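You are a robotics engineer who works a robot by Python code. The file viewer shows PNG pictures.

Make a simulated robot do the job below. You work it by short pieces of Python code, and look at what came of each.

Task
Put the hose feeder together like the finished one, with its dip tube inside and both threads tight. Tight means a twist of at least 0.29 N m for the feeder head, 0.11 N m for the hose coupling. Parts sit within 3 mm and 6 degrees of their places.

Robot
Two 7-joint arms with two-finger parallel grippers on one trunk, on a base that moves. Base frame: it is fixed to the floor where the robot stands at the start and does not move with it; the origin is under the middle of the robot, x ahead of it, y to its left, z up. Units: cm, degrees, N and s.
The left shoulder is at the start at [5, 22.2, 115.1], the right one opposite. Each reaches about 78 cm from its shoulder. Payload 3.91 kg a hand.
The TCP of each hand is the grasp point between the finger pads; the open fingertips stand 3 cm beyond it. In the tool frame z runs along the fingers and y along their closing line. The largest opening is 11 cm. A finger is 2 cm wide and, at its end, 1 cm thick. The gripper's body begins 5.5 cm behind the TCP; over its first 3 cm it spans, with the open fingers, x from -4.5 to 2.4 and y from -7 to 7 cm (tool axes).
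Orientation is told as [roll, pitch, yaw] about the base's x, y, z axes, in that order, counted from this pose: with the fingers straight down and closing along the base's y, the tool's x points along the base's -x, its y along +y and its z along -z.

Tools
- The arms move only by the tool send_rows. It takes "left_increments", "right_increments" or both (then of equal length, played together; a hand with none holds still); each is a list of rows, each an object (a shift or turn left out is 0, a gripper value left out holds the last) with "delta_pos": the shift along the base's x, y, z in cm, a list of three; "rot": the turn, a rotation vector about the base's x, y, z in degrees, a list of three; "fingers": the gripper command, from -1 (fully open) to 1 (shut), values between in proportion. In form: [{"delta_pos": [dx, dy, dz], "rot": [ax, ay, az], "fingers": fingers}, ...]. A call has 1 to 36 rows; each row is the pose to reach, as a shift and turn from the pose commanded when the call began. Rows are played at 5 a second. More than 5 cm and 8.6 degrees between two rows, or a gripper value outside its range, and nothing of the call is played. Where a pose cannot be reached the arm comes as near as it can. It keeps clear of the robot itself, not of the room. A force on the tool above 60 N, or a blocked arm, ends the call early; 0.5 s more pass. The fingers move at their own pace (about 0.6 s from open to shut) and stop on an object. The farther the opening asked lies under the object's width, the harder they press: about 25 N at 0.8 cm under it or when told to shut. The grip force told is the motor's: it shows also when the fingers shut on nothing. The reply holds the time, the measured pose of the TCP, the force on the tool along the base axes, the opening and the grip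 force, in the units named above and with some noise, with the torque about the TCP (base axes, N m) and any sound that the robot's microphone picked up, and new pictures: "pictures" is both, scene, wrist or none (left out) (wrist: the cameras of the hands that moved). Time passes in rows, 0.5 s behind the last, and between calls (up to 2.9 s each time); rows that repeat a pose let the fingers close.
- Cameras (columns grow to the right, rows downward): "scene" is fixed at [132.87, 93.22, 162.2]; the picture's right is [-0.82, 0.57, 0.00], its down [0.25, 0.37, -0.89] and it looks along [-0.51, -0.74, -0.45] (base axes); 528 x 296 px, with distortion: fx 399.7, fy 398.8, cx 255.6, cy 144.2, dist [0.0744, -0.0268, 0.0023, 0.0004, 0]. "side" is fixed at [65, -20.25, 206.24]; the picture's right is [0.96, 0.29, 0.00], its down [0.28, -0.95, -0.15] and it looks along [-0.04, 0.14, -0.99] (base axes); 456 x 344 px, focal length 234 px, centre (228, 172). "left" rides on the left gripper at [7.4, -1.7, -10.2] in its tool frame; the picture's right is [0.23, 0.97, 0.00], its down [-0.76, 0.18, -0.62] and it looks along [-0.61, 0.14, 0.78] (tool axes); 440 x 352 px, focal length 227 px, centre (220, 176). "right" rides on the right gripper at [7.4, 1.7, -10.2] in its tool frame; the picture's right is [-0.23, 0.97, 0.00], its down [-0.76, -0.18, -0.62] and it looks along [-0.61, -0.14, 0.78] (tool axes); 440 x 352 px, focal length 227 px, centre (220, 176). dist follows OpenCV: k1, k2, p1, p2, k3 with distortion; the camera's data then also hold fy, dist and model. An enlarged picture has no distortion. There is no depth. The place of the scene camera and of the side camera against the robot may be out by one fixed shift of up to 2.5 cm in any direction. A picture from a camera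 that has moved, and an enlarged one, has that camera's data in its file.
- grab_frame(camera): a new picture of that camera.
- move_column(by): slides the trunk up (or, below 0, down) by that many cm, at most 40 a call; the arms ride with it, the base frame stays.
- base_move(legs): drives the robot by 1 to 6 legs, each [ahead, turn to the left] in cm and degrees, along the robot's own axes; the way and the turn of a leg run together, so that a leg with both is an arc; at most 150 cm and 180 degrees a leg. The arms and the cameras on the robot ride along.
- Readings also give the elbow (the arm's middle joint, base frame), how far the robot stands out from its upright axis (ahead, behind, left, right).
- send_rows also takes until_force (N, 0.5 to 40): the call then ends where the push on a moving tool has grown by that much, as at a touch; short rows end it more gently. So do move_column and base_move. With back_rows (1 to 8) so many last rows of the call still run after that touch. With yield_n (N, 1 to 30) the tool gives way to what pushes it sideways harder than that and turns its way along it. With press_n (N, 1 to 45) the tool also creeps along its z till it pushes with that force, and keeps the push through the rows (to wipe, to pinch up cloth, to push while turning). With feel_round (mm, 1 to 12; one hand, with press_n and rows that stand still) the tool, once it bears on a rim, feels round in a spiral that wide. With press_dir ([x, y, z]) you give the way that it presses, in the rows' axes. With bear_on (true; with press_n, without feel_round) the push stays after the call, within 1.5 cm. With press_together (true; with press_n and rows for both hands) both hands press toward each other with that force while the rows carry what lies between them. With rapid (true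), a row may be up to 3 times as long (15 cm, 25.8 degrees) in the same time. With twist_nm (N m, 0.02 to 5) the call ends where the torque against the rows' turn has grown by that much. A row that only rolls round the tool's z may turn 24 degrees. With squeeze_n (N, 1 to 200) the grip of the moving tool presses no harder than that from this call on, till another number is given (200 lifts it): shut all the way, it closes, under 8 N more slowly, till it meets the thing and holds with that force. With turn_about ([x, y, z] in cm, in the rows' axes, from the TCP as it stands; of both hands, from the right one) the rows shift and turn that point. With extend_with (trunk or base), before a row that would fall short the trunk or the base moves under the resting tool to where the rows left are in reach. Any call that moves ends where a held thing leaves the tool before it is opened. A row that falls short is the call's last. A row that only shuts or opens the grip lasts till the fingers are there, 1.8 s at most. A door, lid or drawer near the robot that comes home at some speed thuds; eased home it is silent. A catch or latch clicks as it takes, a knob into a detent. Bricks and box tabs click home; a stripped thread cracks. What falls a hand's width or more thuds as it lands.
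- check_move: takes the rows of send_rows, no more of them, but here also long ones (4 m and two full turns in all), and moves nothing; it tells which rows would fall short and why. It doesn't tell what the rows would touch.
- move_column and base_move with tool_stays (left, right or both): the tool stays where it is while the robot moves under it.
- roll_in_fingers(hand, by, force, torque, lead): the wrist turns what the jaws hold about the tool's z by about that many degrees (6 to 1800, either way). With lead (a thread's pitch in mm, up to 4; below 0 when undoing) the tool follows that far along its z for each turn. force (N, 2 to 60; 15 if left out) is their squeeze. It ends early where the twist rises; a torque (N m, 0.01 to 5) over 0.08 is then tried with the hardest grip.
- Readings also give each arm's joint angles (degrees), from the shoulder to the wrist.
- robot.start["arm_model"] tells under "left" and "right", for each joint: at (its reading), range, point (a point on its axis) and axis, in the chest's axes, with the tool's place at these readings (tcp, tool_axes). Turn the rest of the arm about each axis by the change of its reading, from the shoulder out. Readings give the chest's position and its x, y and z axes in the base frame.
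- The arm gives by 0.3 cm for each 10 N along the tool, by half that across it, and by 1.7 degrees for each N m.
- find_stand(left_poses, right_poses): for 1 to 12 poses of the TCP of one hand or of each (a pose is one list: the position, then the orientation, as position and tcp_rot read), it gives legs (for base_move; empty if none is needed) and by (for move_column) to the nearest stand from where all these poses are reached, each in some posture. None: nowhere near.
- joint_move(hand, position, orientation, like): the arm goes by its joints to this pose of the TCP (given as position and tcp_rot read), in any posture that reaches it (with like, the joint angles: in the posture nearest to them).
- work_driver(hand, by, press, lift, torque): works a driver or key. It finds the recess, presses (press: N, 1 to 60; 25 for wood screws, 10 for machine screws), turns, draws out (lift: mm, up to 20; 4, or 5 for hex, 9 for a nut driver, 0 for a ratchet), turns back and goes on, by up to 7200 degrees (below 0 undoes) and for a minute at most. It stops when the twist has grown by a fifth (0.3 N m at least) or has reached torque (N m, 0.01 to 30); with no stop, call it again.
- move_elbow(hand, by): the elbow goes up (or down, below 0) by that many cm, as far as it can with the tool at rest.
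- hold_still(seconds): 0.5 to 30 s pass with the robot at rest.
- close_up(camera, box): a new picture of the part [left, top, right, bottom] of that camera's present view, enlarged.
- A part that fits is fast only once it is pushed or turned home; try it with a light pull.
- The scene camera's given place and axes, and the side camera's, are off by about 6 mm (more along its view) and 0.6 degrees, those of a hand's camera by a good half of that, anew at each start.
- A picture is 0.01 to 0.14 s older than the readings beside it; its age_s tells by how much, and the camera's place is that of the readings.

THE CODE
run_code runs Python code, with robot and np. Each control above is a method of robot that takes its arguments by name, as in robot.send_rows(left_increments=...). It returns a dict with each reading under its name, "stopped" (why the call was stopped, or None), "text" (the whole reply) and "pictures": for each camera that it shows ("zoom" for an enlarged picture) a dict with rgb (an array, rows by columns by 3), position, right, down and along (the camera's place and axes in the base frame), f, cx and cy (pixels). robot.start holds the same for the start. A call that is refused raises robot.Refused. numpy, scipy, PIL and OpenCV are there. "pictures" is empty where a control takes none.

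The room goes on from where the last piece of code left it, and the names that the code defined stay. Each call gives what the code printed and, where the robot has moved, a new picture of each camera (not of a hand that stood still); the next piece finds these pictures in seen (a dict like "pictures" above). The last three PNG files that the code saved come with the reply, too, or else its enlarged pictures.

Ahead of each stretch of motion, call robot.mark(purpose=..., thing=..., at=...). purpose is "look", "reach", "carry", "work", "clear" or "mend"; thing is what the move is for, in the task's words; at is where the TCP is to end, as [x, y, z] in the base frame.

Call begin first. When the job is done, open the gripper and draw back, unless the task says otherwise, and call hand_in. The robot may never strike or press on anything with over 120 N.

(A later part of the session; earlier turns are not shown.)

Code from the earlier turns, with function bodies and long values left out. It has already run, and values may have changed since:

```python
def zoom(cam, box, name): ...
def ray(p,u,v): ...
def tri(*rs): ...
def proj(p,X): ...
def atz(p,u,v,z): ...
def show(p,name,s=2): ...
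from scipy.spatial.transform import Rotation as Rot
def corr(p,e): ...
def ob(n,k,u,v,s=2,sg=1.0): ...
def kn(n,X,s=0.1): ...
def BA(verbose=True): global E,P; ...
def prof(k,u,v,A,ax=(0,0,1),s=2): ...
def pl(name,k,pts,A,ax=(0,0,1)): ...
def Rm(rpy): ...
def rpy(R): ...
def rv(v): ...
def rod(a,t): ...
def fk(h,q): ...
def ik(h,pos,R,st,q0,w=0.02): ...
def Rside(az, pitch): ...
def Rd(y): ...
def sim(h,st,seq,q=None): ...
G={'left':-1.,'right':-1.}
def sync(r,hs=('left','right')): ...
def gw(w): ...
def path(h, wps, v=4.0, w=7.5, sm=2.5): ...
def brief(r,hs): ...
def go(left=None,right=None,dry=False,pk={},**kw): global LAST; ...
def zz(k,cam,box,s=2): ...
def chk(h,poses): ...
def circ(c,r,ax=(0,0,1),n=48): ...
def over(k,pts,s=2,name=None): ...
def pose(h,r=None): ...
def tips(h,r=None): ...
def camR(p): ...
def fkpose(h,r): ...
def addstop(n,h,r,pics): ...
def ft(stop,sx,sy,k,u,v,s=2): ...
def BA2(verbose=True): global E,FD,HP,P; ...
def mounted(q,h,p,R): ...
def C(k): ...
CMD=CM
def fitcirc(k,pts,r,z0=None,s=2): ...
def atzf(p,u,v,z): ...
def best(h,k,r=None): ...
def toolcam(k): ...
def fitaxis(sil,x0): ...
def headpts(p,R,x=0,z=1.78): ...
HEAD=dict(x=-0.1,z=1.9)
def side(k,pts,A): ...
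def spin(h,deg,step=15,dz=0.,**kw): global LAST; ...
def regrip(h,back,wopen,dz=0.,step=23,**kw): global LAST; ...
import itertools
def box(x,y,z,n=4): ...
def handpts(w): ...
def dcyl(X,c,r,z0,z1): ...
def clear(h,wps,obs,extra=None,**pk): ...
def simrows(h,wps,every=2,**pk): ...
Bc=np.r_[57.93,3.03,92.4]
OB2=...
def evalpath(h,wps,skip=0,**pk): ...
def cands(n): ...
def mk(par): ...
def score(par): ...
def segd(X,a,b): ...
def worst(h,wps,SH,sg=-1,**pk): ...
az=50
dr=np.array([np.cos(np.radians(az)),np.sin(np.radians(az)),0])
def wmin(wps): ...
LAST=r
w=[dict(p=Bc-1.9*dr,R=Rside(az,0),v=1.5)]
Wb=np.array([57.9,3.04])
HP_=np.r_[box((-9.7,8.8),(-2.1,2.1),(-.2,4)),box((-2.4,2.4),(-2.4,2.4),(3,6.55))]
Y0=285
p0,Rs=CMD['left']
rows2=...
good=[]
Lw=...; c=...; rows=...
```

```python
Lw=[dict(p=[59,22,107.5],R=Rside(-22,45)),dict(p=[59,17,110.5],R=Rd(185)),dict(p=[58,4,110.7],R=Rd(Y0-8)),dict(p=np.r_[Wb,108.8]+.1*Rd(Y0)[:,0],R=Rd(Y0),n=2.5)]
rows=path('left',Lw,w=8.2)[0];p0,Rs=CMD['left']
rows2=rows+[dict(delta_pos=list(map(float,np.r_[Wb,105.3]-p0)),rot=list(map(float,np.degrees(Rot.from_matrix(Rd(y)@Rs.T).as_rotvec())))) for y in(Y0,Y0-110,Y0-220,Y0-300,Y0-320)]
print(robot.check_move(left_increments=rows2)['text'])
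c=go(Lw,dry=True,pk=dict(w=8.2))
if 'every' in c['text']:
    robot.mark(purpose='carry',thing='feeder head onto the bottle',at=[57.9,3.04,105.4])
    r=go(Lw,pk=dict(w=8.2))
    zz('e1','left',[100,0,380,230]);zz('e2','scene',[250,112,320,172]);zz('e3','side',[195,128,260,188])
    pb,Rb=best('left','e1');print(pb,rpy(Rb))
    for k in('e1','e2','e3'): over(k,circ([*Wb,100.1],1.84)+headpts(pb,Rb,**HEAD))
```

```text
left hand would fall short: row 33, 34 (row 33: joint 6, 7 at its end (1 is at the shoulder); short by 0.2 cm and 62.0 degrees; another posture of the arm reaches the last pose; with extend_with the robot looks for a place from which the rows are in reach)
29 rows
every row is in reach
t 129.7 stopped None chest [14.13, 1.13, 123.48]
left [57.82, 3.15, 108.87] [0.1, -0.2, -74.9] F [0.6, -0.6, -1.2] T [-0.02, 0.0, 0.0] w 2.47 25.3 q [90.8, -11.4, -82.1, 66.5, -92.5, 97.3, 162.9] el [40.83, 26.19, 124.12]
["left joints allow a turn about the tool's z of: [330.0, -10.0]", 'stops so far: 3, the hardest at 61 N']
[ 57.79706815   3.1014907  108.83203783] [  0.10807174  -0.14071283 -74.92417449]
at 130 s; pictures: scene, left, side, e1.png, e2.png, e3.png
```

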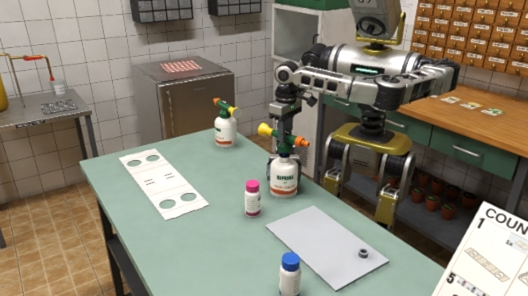

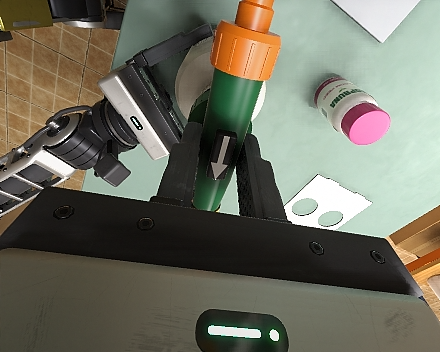

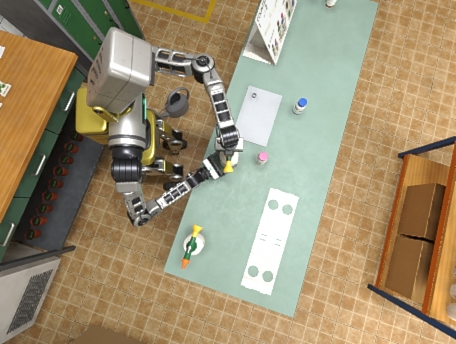

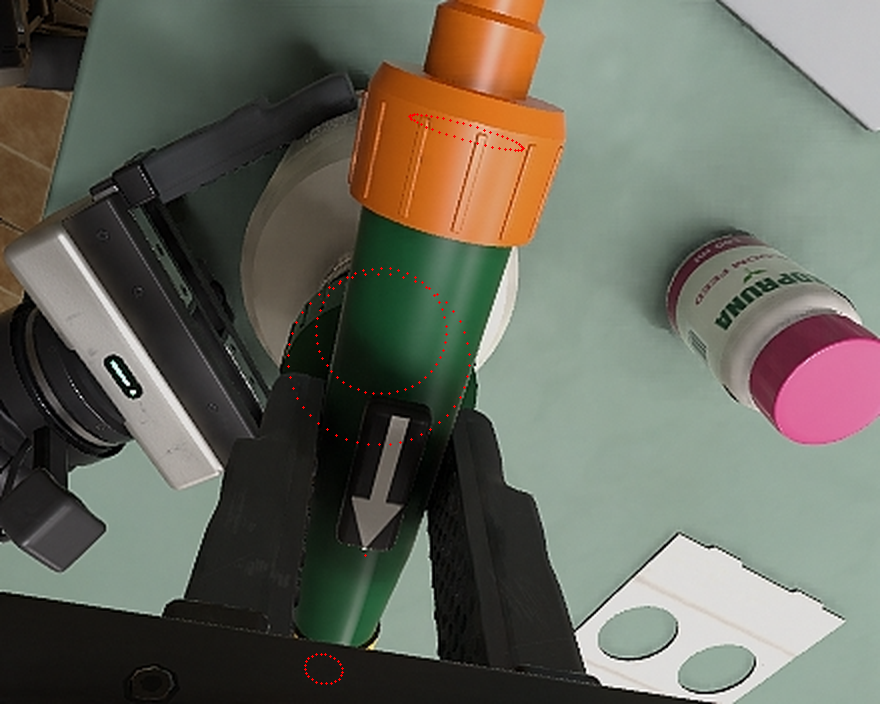

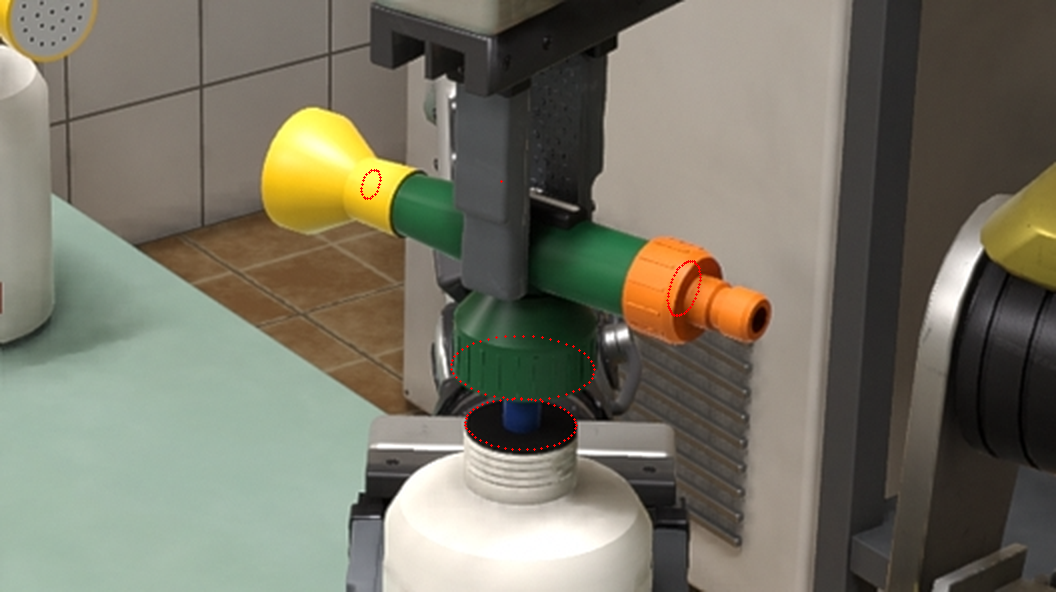

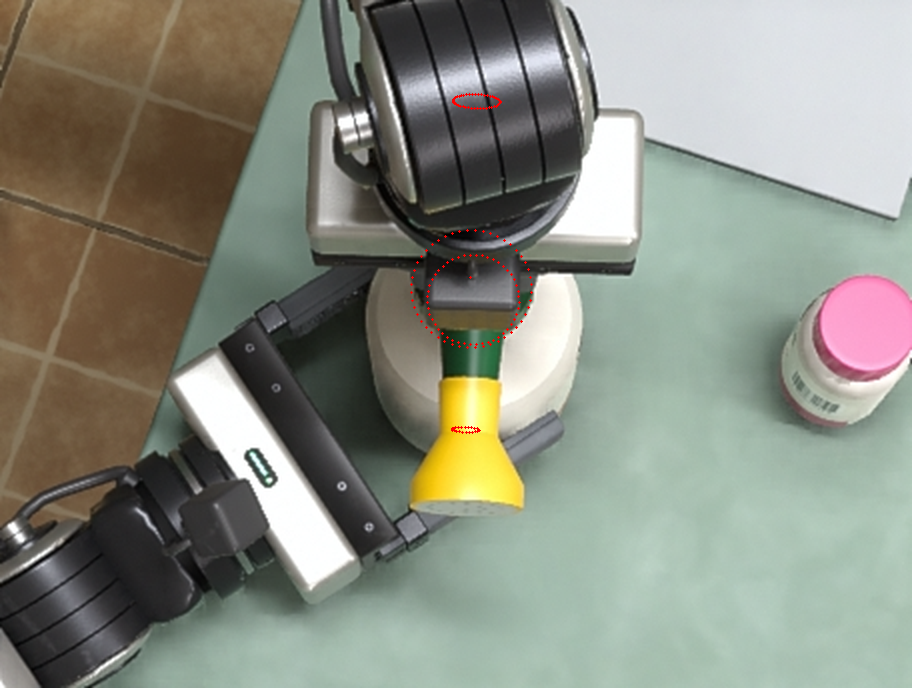

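```python
CMD['left']=(pb,Rb);T=pb[:2]+[.08,0]
r=go([dict(p=[*T,107.1],R=Rd(Y0),n=3),dict(p=[*T,104.9],v=.25)],pk=dict(sm=.1),until_force=4)
zz('e1','left',[100,0,380,230]);zz('e2','scene',[255,125,315,175]);zz('e4','right',[90,0,290,160])
pb,Rb=best('left','e1');print(pb,rpy(Rb),r['right_force'])
ax=Rb[:,2];print(robot.check_move(left_increments=[{'rot':list(map(float,ax*a))} for a in np.arange(15,331,15)])['text'])
```

```text
t 131.6 stopped stopped in row 7 (left hand): the force on the tool changed by as much as was asked; the commanded pose now lies on the row's line, as far along as the tool got chest [14.12, 1.13, 123.48]
left [58.03, 3.19, 106.62] [-0.2, 0.3, -75.0] F [-0.1, -0.7, -0.4] T [0.0, 0.03, 0.01] w 2.47 25.7 q [88.8, -11.7, -83.8, 65.7, -93.5, 95.7, 162.2] el [41.1, 26.22, 123.04]
["left joints allow a turn about the tool's z of: [330.0, -10.0]", 'stops so far: 3, the hardest at 61 N', "stopped in row 7 (left hand): the force on the tool changed by as much as was asked; the commanded pose now lies on the row's line, as far along as the tool got"]
[ 58.01020249   3.16832981 106.71795498] [ -0.23107503   0.29053357 -74.98332764] [-0.2, -0.5, 0.2]
every row is in reach
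at 132 s; pictures: scene, left, side, e1.png, e2.png, e4.png
```

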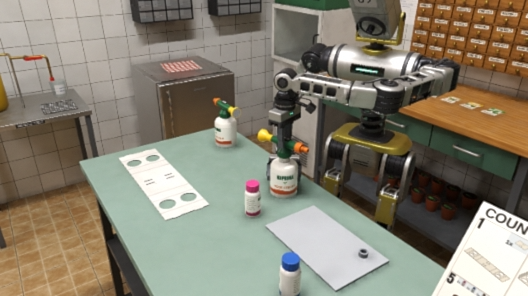

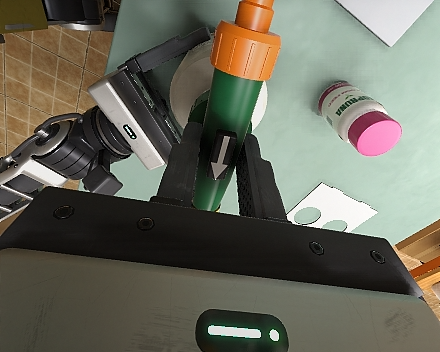

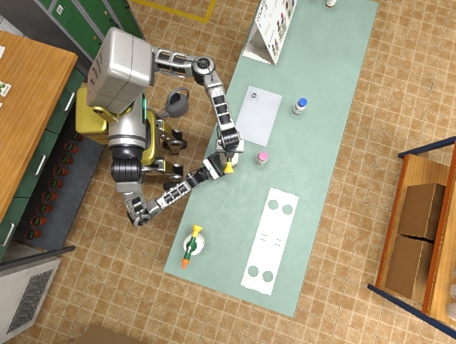

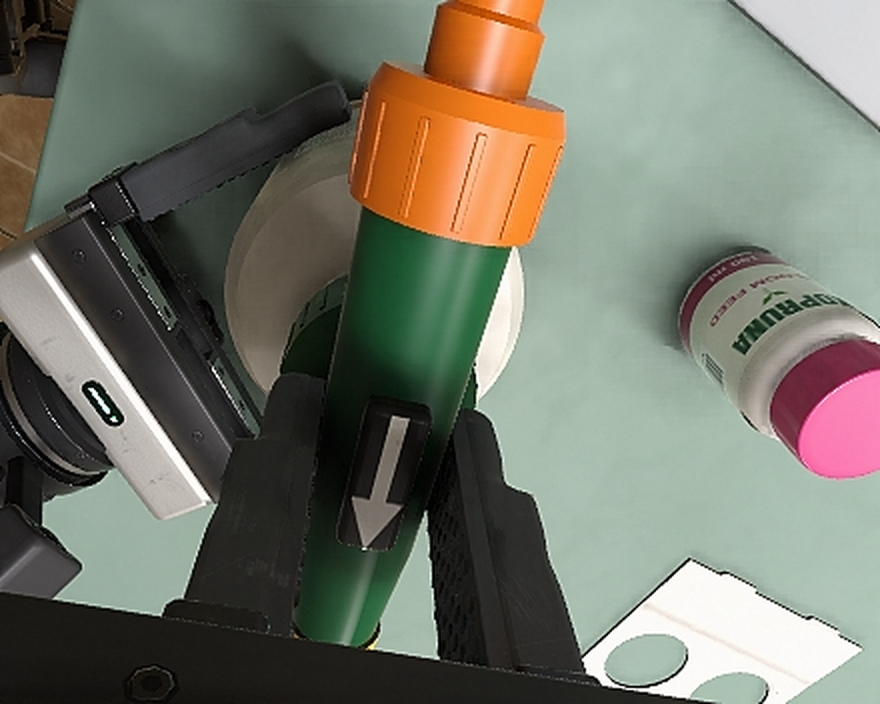

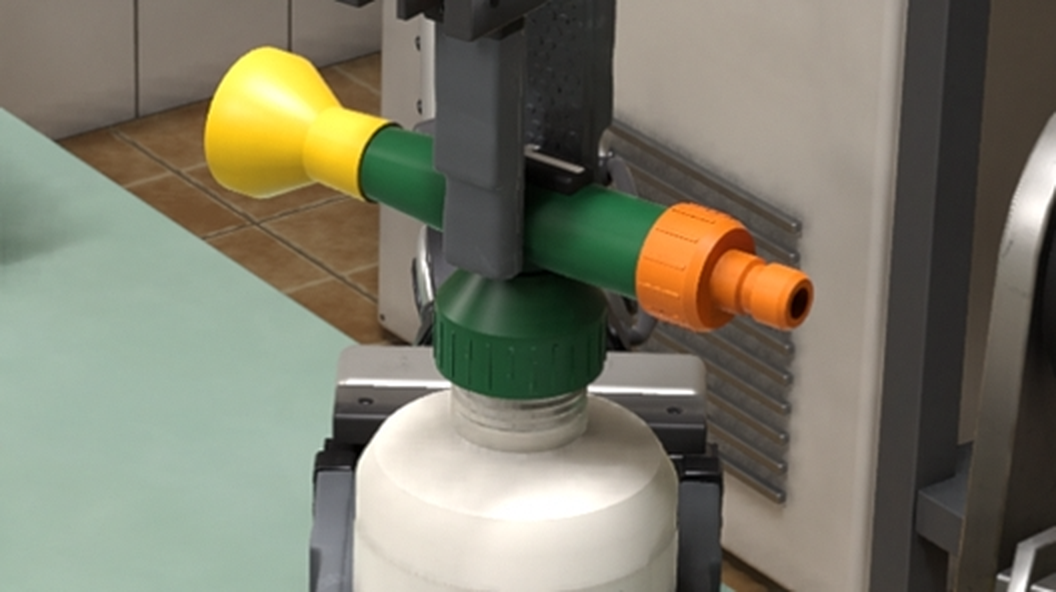

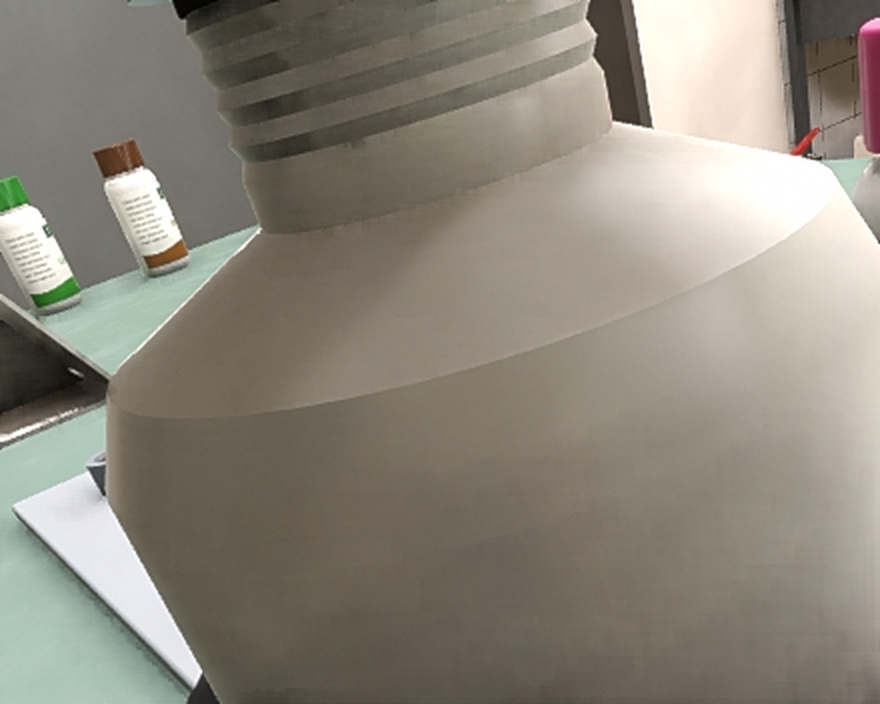

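```python
zz('e3','side',[212,138,248,176]);zz('e5','left',[160,40,280,136]);zz('e6','scene',[270,146,298,168])
def sil_t(k,pts):
    c=toolcam(k);o=[]
    for u,v in pts:
        a,d=ray(c,(u+.5)/2,(v+.5)/2);n=np.cross(d,[0,0,1]);n/=np.linalg.norm(n);o.append((round(float(a@n),2),np.round(Rb@n,2)))
    return o
print('bottle',sil_t('e1',[(223,290),(523,290)]),'collar',sil_t('e1',[(281,372),(477,395)]))
```

```text
bottle [(-4.18, array([ 1.  , -0.1 , -0.01])), (4.01, array([0.52, 0.86, 0.  ]))] collar [(-2.33, array([ 0.99,  0.17, -0.  ])), (2.29, array([ 0.71,  0.7 , -0.  ]))]
at 132 s; pictures: e3.png, e5.png, e6.png
```

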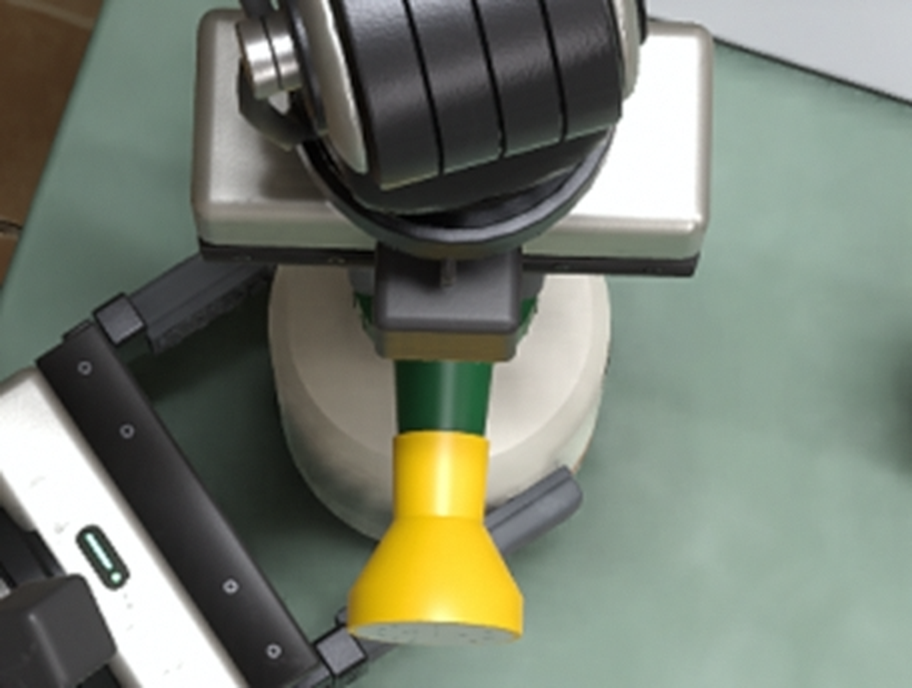

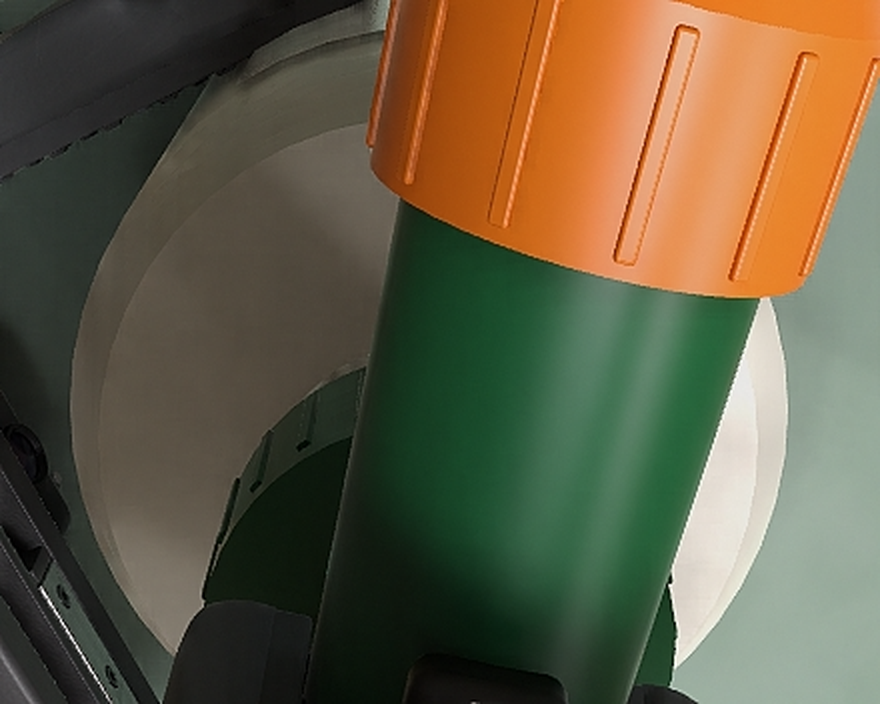

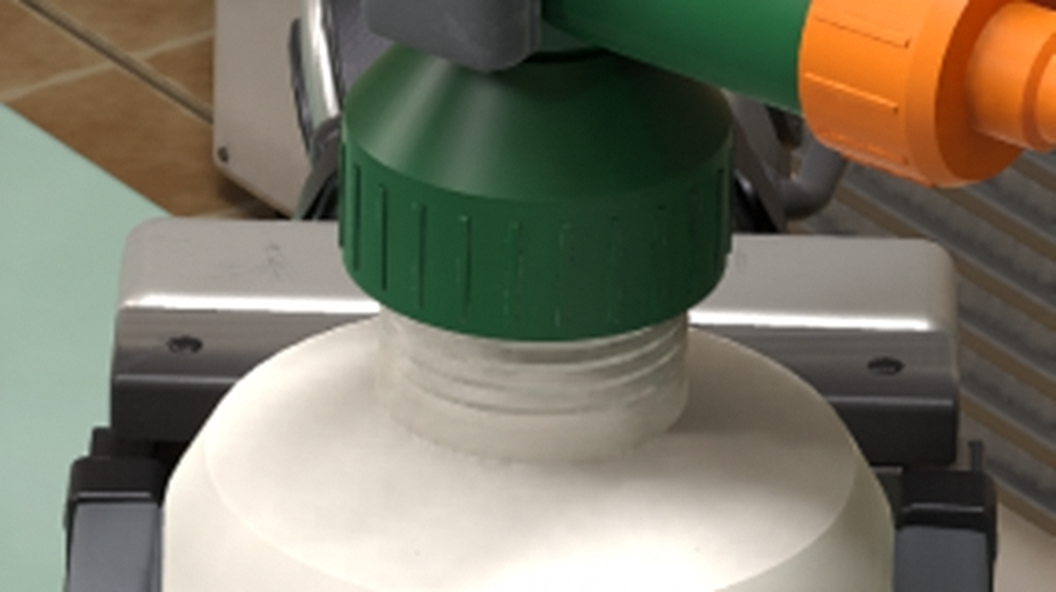

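```python
CMD['left']=(pb,Rb);T=pb[:2]+[-.15,-.2]
r=go([dict(p=[*T,106.72],R=Rd(Y0),n=2),dict(p=[*T,104.9],v=.25)],pk=dict(sm=.1),until_force=4)
zz('e1','left',[100,0,380,230]);zz('e3','side',[212,138,248,176]);zz('e6','scene',[270,146,298,168]);zz('e4','right',[90,0,290,160])
pb,Rb=best('left','e1');print(pb,rpy(Rb),r['right_force'])
```

```text
t 133.9 stopped stopped in row 9 (left hand): the force on the tool changed by as much as was asked; the commanded pose now lies on the row's line, as far along as the tool got chest [14.12, 1.13, 123.47]
left [57.85, 3.07, 105.73] [0.1, -0.1, -74.8] F [0.8, 1.2, 0.5] T [0.1, 0.0, -0.03] w 2.47 25.6 q [87.8, -11.4, -84.6, 66.9, -94.3, 94.5, 163.2] el [40.89, 26.41, 122.67]
["left joints allow a turn about the tool's z of: [330.0, -10.0]", 'stops so far: 3, the hardest at 61 N', "stopped in row 9 (left hand): the force on the tool changed by as much as was asked; the commanded pose now lies on the row's line, as far along as the tool got"]
[ 57.81959706   3.02163648 105.76800414] [  0.13472053  -0.05339579 -74.83425876] [0.6, -1.1, 0.1]
at 134 s; pictures: scene, right, left, side, e3.png, e6.png, e4.png
```

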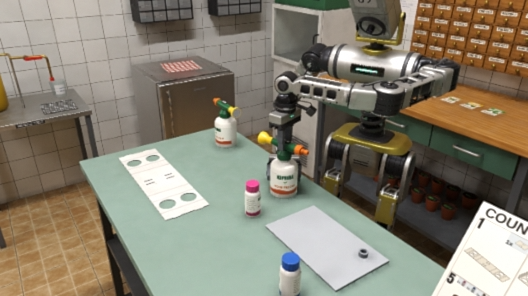

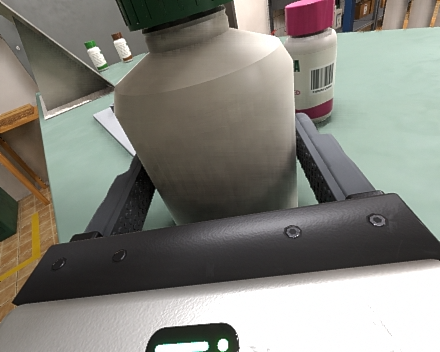

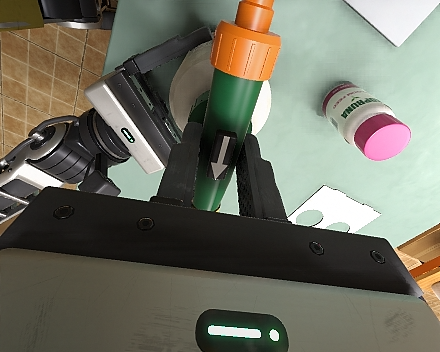

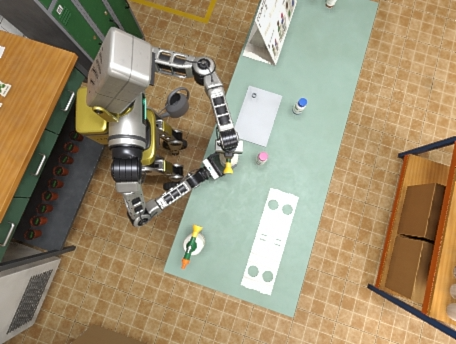

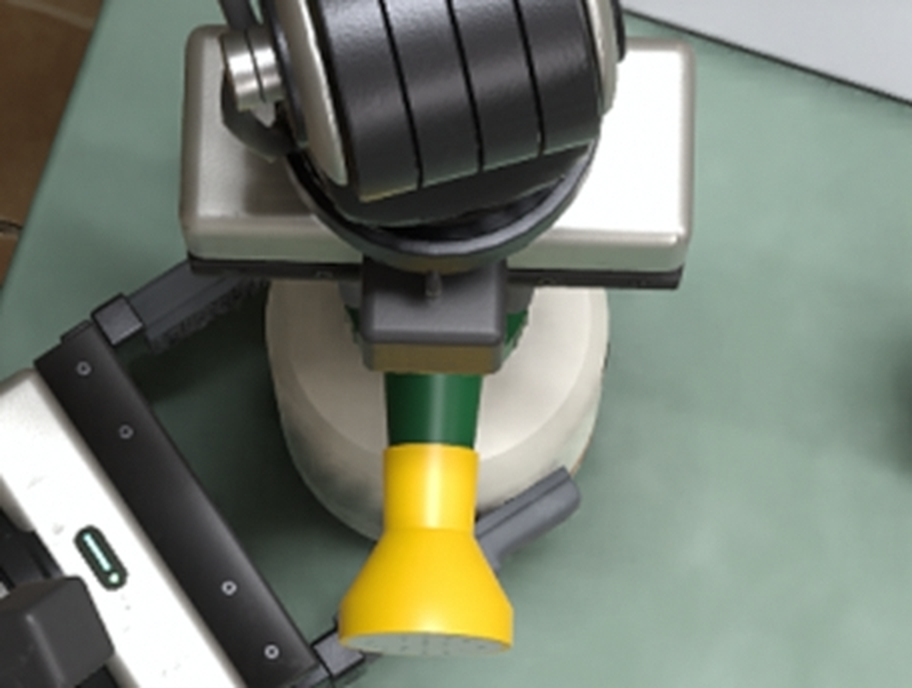

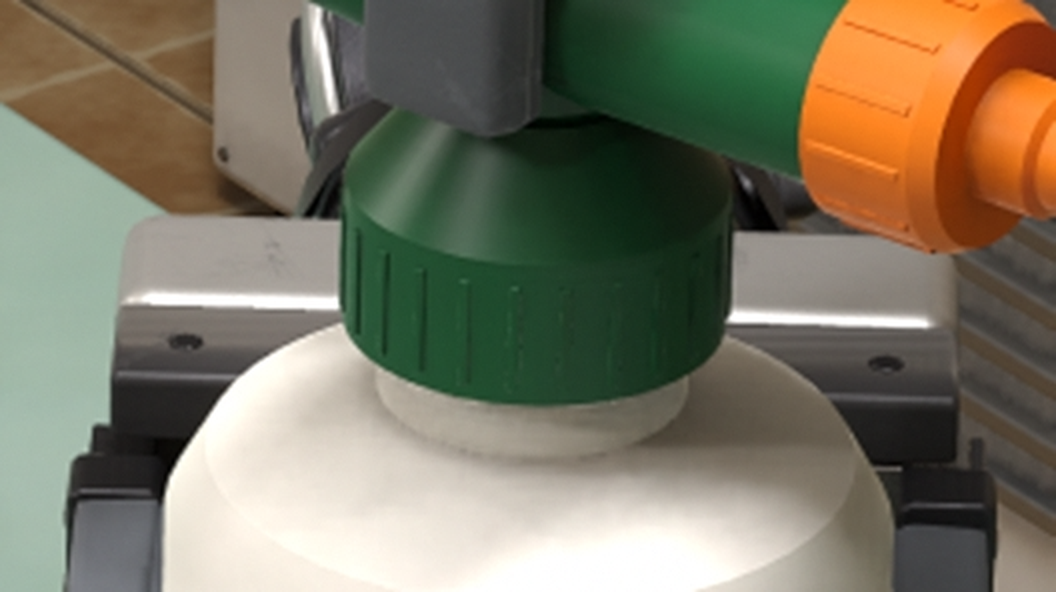

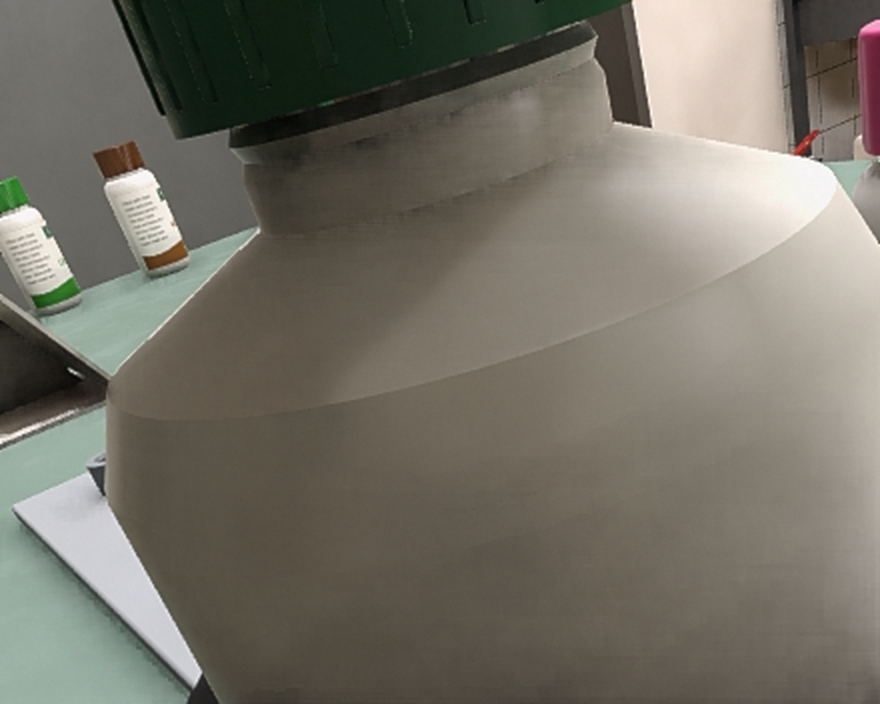

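```python
CMD['left']=(pb,Rb)
robot.mark(purpose='work',thing='feeder head',at=[57.85,2.95,104.95])
ta=list(map(float,Rb@[-.1,0,0]))
try: r=spin('left',320,step=14,press_n=4,twist_nm=0.25,turn_about=ta)
except robot.Refused as e:
    print(e);r=spin('left',320,step=14,press_n=4,twist_nm=0.25)
zz('e1','left',[100,0,380,230]);zz('e2','scene',[255,125,315,175]);zz('e4','right',[90,0,290,160])
pb,Rb=best('left','e1');print(pb,rpy(Rb))
```

```text
t 139.0 stopped None chest [14.11, 1.11, 123.48]
left [57.78, 2.99, 105.4] [0.3, 0.1, -35.3] F [0.7, 1.9, 2.4] T [-0.02, 0.04, 0.07] w 2.47 23.9 q [90.6, -11.4, -88.9, 66.8, -90.1, 91.3, -157.1] el [40.96, 26.2, 123.73]
right [56.65, 1.58, 91.98] [-47.0, 89.7, -176.7] F [-0.8, -2.2, 0.1] T [0.07, -0.08, -0.04] w 8.89 24.9 q [-15.7, 35.3, -26.6, 110.5, -140.2, -11.0, -16.8] el [27.77, -34.86, 99.18]
["left joints allow a turn about the tool's z of: [10.0, -330.0]", 'stops so far: 3, the hardest at 61 N']
[ 57.76800118   2.89340041 105.38105176] [  0.29714735   0.03792522 -35.35505124]
at 139 s; pictures: scene, right, left, side, e1.png, e2.png, e4.png
```

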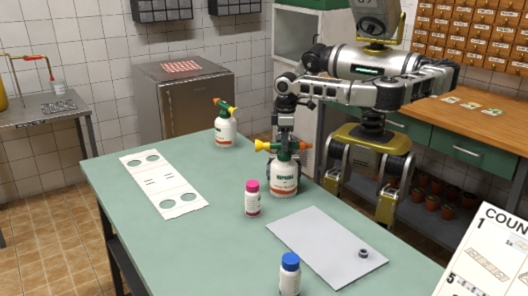

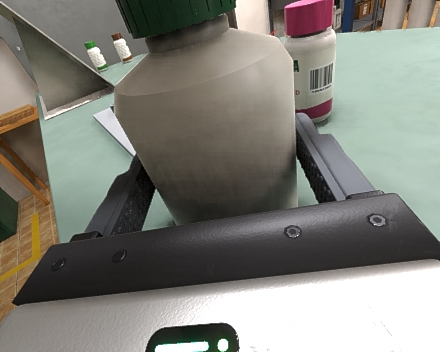

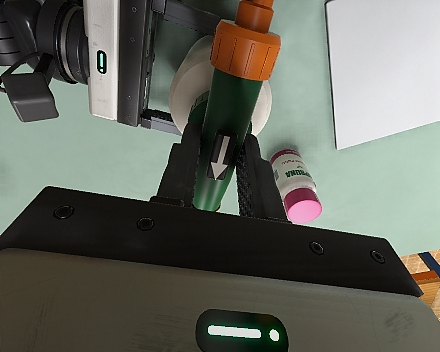

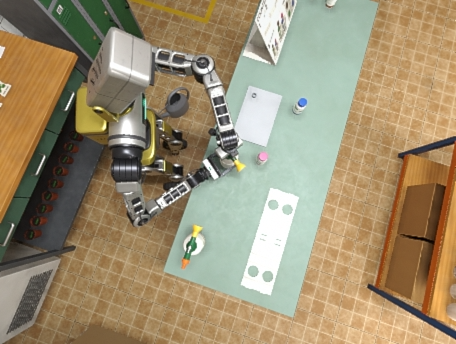

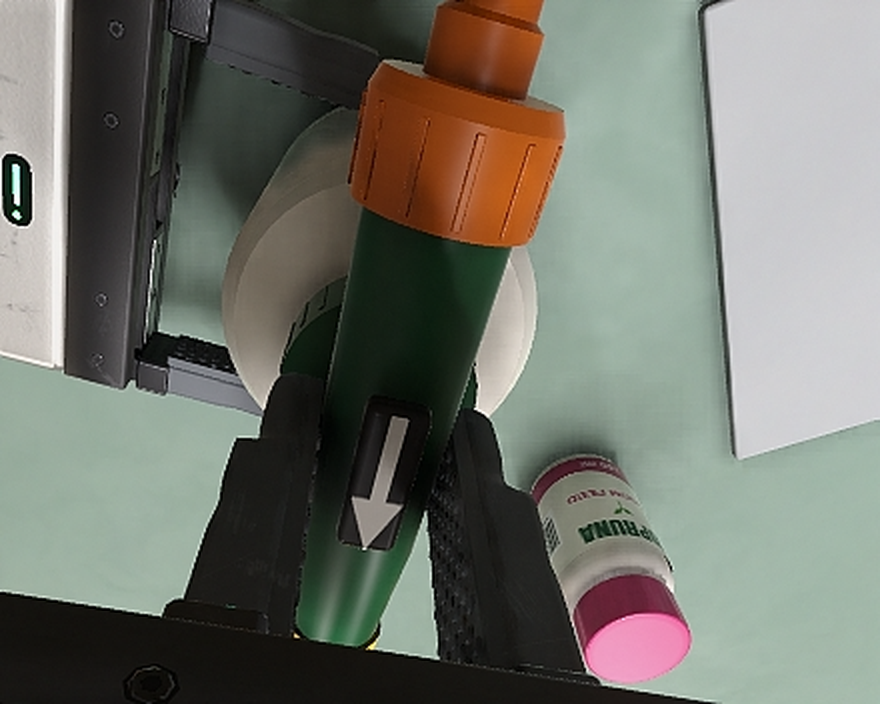

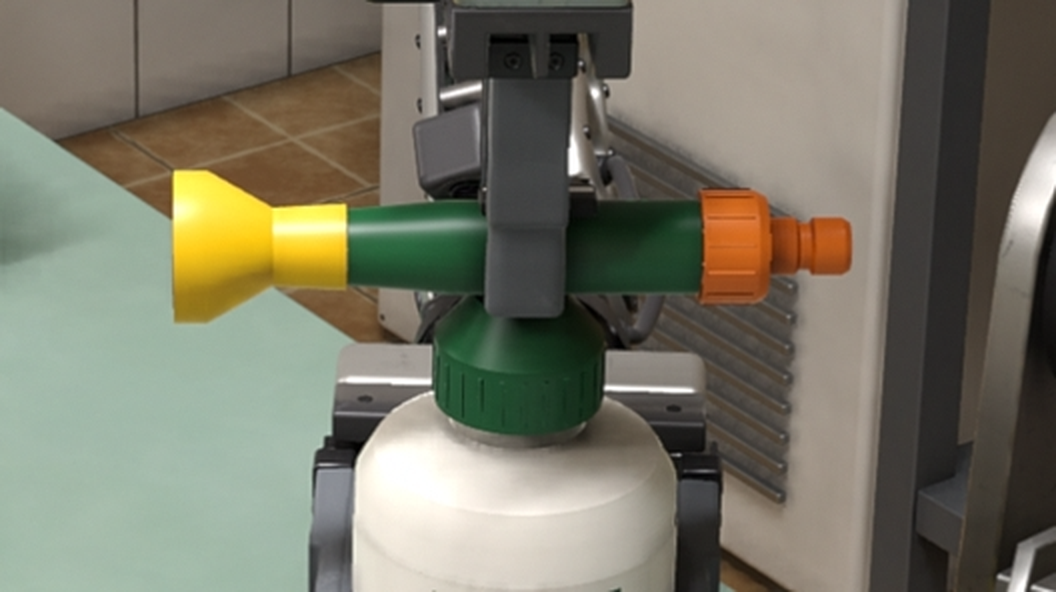

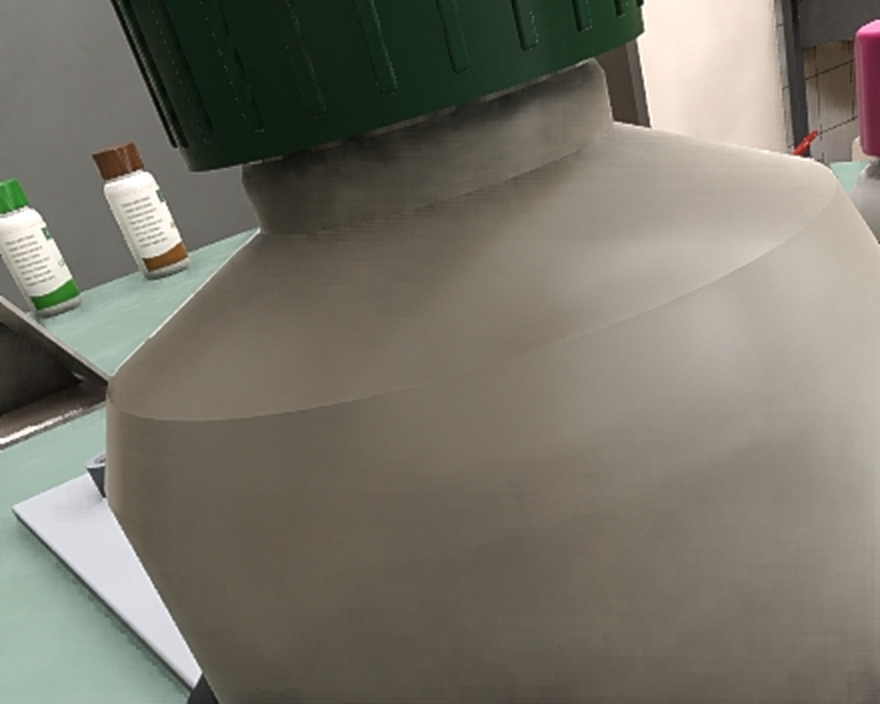

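```python
def rebar(shift=(0,0,0)):
    global LAST
    g=gw(5.2);s=np.array(shift,float);ax=-CMD['left'][1][:,2]
    def row(a,d,f): return {'rot':[float(x) for x in ax*a],'delta_pos':[float(x) for x in d],'fingers':f}
    up=s+[0,0,3.7]
    rows=[row(0,[0,0,0],g),row(0,up/2,g),row(5,up,g)]+[row(a,up,g) for a in(16,37,58,79,100,121,142,162,175)]+[row(180,(up+s)/2,g),row(180,s,g),row(180,s,1.)]
    r=robot.send_rows(left_increments=rows);LAST=r;sync(r,['left']);G['left']=1.;brief(r,['left']);return r
CMD['left']=(pb,Rd(-35.3))
r=rebar((.15,.08,.1))
if not r['stopped'] and 2.3<r['left_grip_width']<2.6:
    r=spin('left',180,step=13,dz=-.15,twist_nm=0.22)
zz('e1','left',[100,0,380,230]);zz('e2','scene',[255,125,315,175]);zz('e4','right',[90,0,290,160])
pb,Rb=best('left','e1');print(pb,rpy(Rb))
```

```text
t 143.8 stopped None chest [14.13, 1.12, 123.48]
left [58.05, 2.81, 105.4] [0.0, -0.2, 144.8] F [0.1, 0.2, 1.0] T [0.01, -0.02, -0.06] w 2.47 24.5 q [92.8, -11.8, -92.0, 65.7, -86.5, 88.9, 22.3] el [40.9, 25.97, 124.58]
["left joints allow a turn about the tool's z of: [190.0, -150.0]", 'stops so far: 3, the hardest at 61 N']
t 147.0 stopped None chest [14.12, 1.14, 123.48]
left [57.82, 3.15, 105.17] [0.1, 0.4, -35.1] F [-3.0, 1.9, 0.0] T [0.0, 0.18, 0.03] w 2.47 24.9 q [91.5, -11.4, -90.6, 66.4, -88.1, 90.2, -157.4] el [40.93, 26.51, 124.38]
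right [56.75, 1.6, 91.97] [-67.0, 89.4, 163.3] F [2.5, -0.2, -0.6] T [0.11, 0.17, -0.06] w 8.88 24.5 q [-15.6, 35.1, -26.4, 110.4, -140.0, -10.8, -16.6] el [27.77, -34.86, 99.18]
["left joints allow a turn about the tool's z of: [10.0, -330.0]", 'stops so far: 3, the hardest at 61 N']
[ 57.88113418   3.12518635 105.21742611] [  0.06369723   0.41695004 -35.15288266]
at 147 s; pictures: scene, right, side, e1.png, e2.png, e4.png
```

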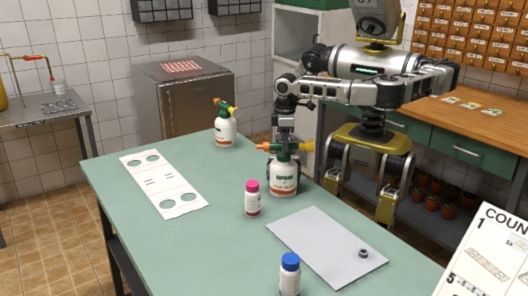

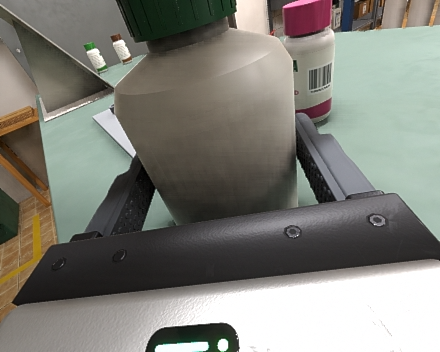

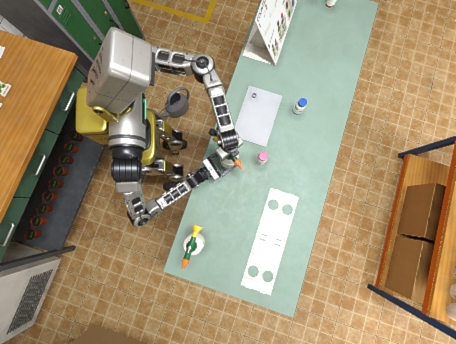

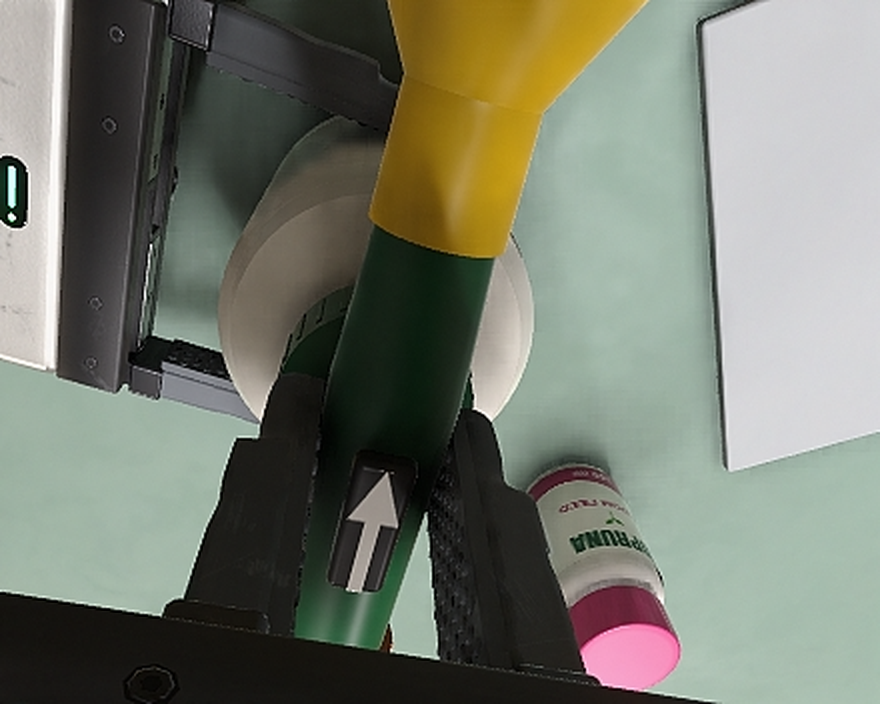

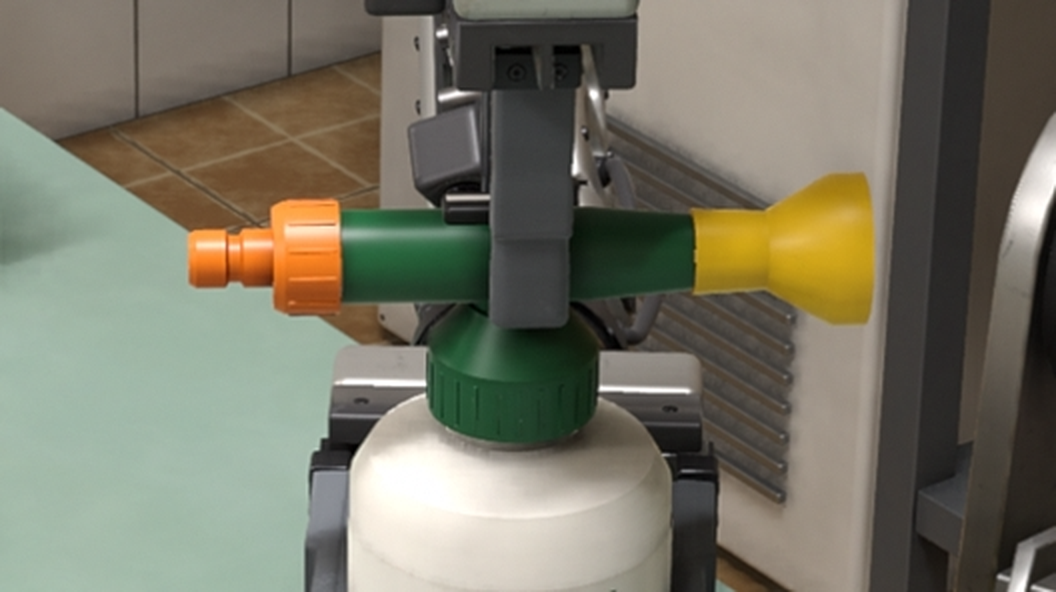

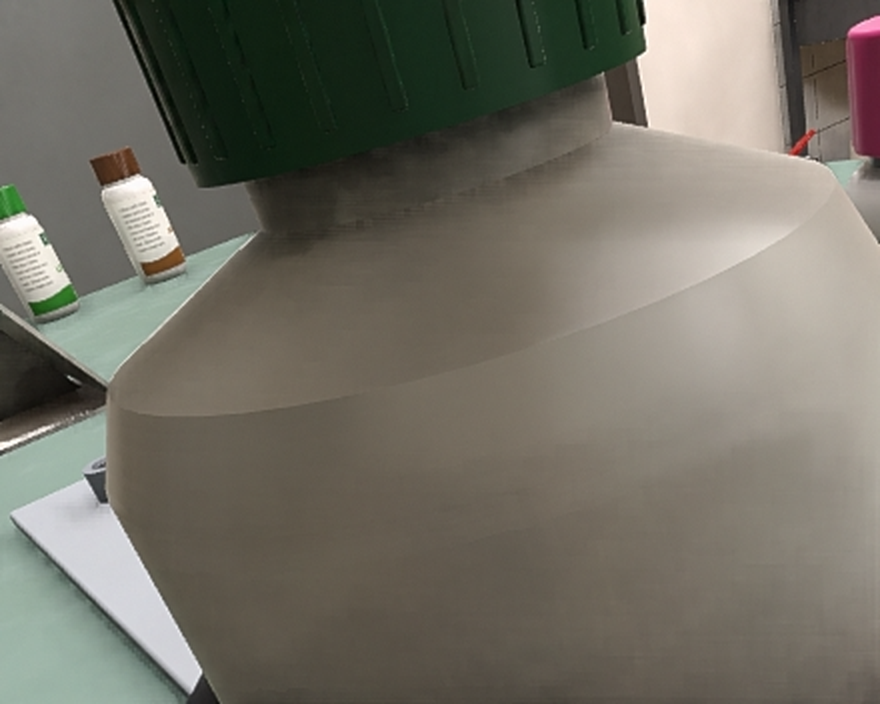

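```python
CMD['left']=(pb,Rd(-35.2))
r=rebar((-.17,.13,0.03))
def stroke(deg,step,d,**kw):
    global LAST
    n=int(np.ceil(deg/step));rows=[{'rot':[0,0,-deg*(i+1)/n],'delta_pos':[d[0]*min(1,(i+1)/4),d[1]*min(1,(i+1)/4),d[2]*(i+1)/n]} for i in range(n)]
    rows+=[rows[-1]]*kw.pop('hold',0)
    r=robot.send_rows(left_increments=rows,**kw);LAST=r;sync(r,['left']);brief(r,['left','right']);return r
if not r['stopped'] and 2.3<r['left_grip_width']<2.6:
    r=stroke(180,8.2,(.1,-.12,-.15),twist_nm=0.25)
zz('e1','left',[100,0,380,230]);zz('e2','scene',[255,125,315,175]);zz('e4','right',[90,0,290,160])
pb,Rb=best('left','e1');print(pb,rpy(Rb))
```

```text
t 150.9 stopped None chest [14.13, 1.13, 123.52]
left [57.81, 3.11, 105.32] [0.1, 0.1, 145.1] F [0.5, 0.4, 0.2] T [-0.01, -0.02, -0.01] w 2.47 25.1 q [93.6, -10.8, -93.2, 67.4, -85.2, 87.6, 23.1] el [40.98, 26.56, 125.25]
["left joints allow a turn about the tool's z of: [190.0, -150.0]", 'stops so far: 3, the hardest at 61 N']
t 155.7 stopped None chest [14.11, 1.13, 123.53]
left [57.92, 2.93, 105.09] [0.3, 0.1, -35.2] F [2.2, 0.5, 3.3] T [0.0, -0.05, 0.07] w 2.46 24.8 q [91.8, -11.3, -91.2, 66.7, -87.9, 89.4, -157.2] el [40.89, 26.18, 124.39]
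right [56.76, 1.65, 91.91] [4.7, 89.7, -124.9] F [-1.6, 0.7, 0.7] T [-0.1, -0.11, 0.02] w 8.88 25.0 q [-15.7, 35.2, -26.6, 110.5, -140.3, -10.8, -17.0] el [27.52, -35.16, 99.23]
["left joints allow a turn about the tool's z of: [10.0, -330.0]", 'stops so far: 3, the hardest at 61 N']
[ 57.83484086   2.94582349 105.13968736] [  0.24959696   0.07574965 -35.2611704 ]
at 156 s; pictures: scene, right, side, e1.png, e2.png, e4.png
```

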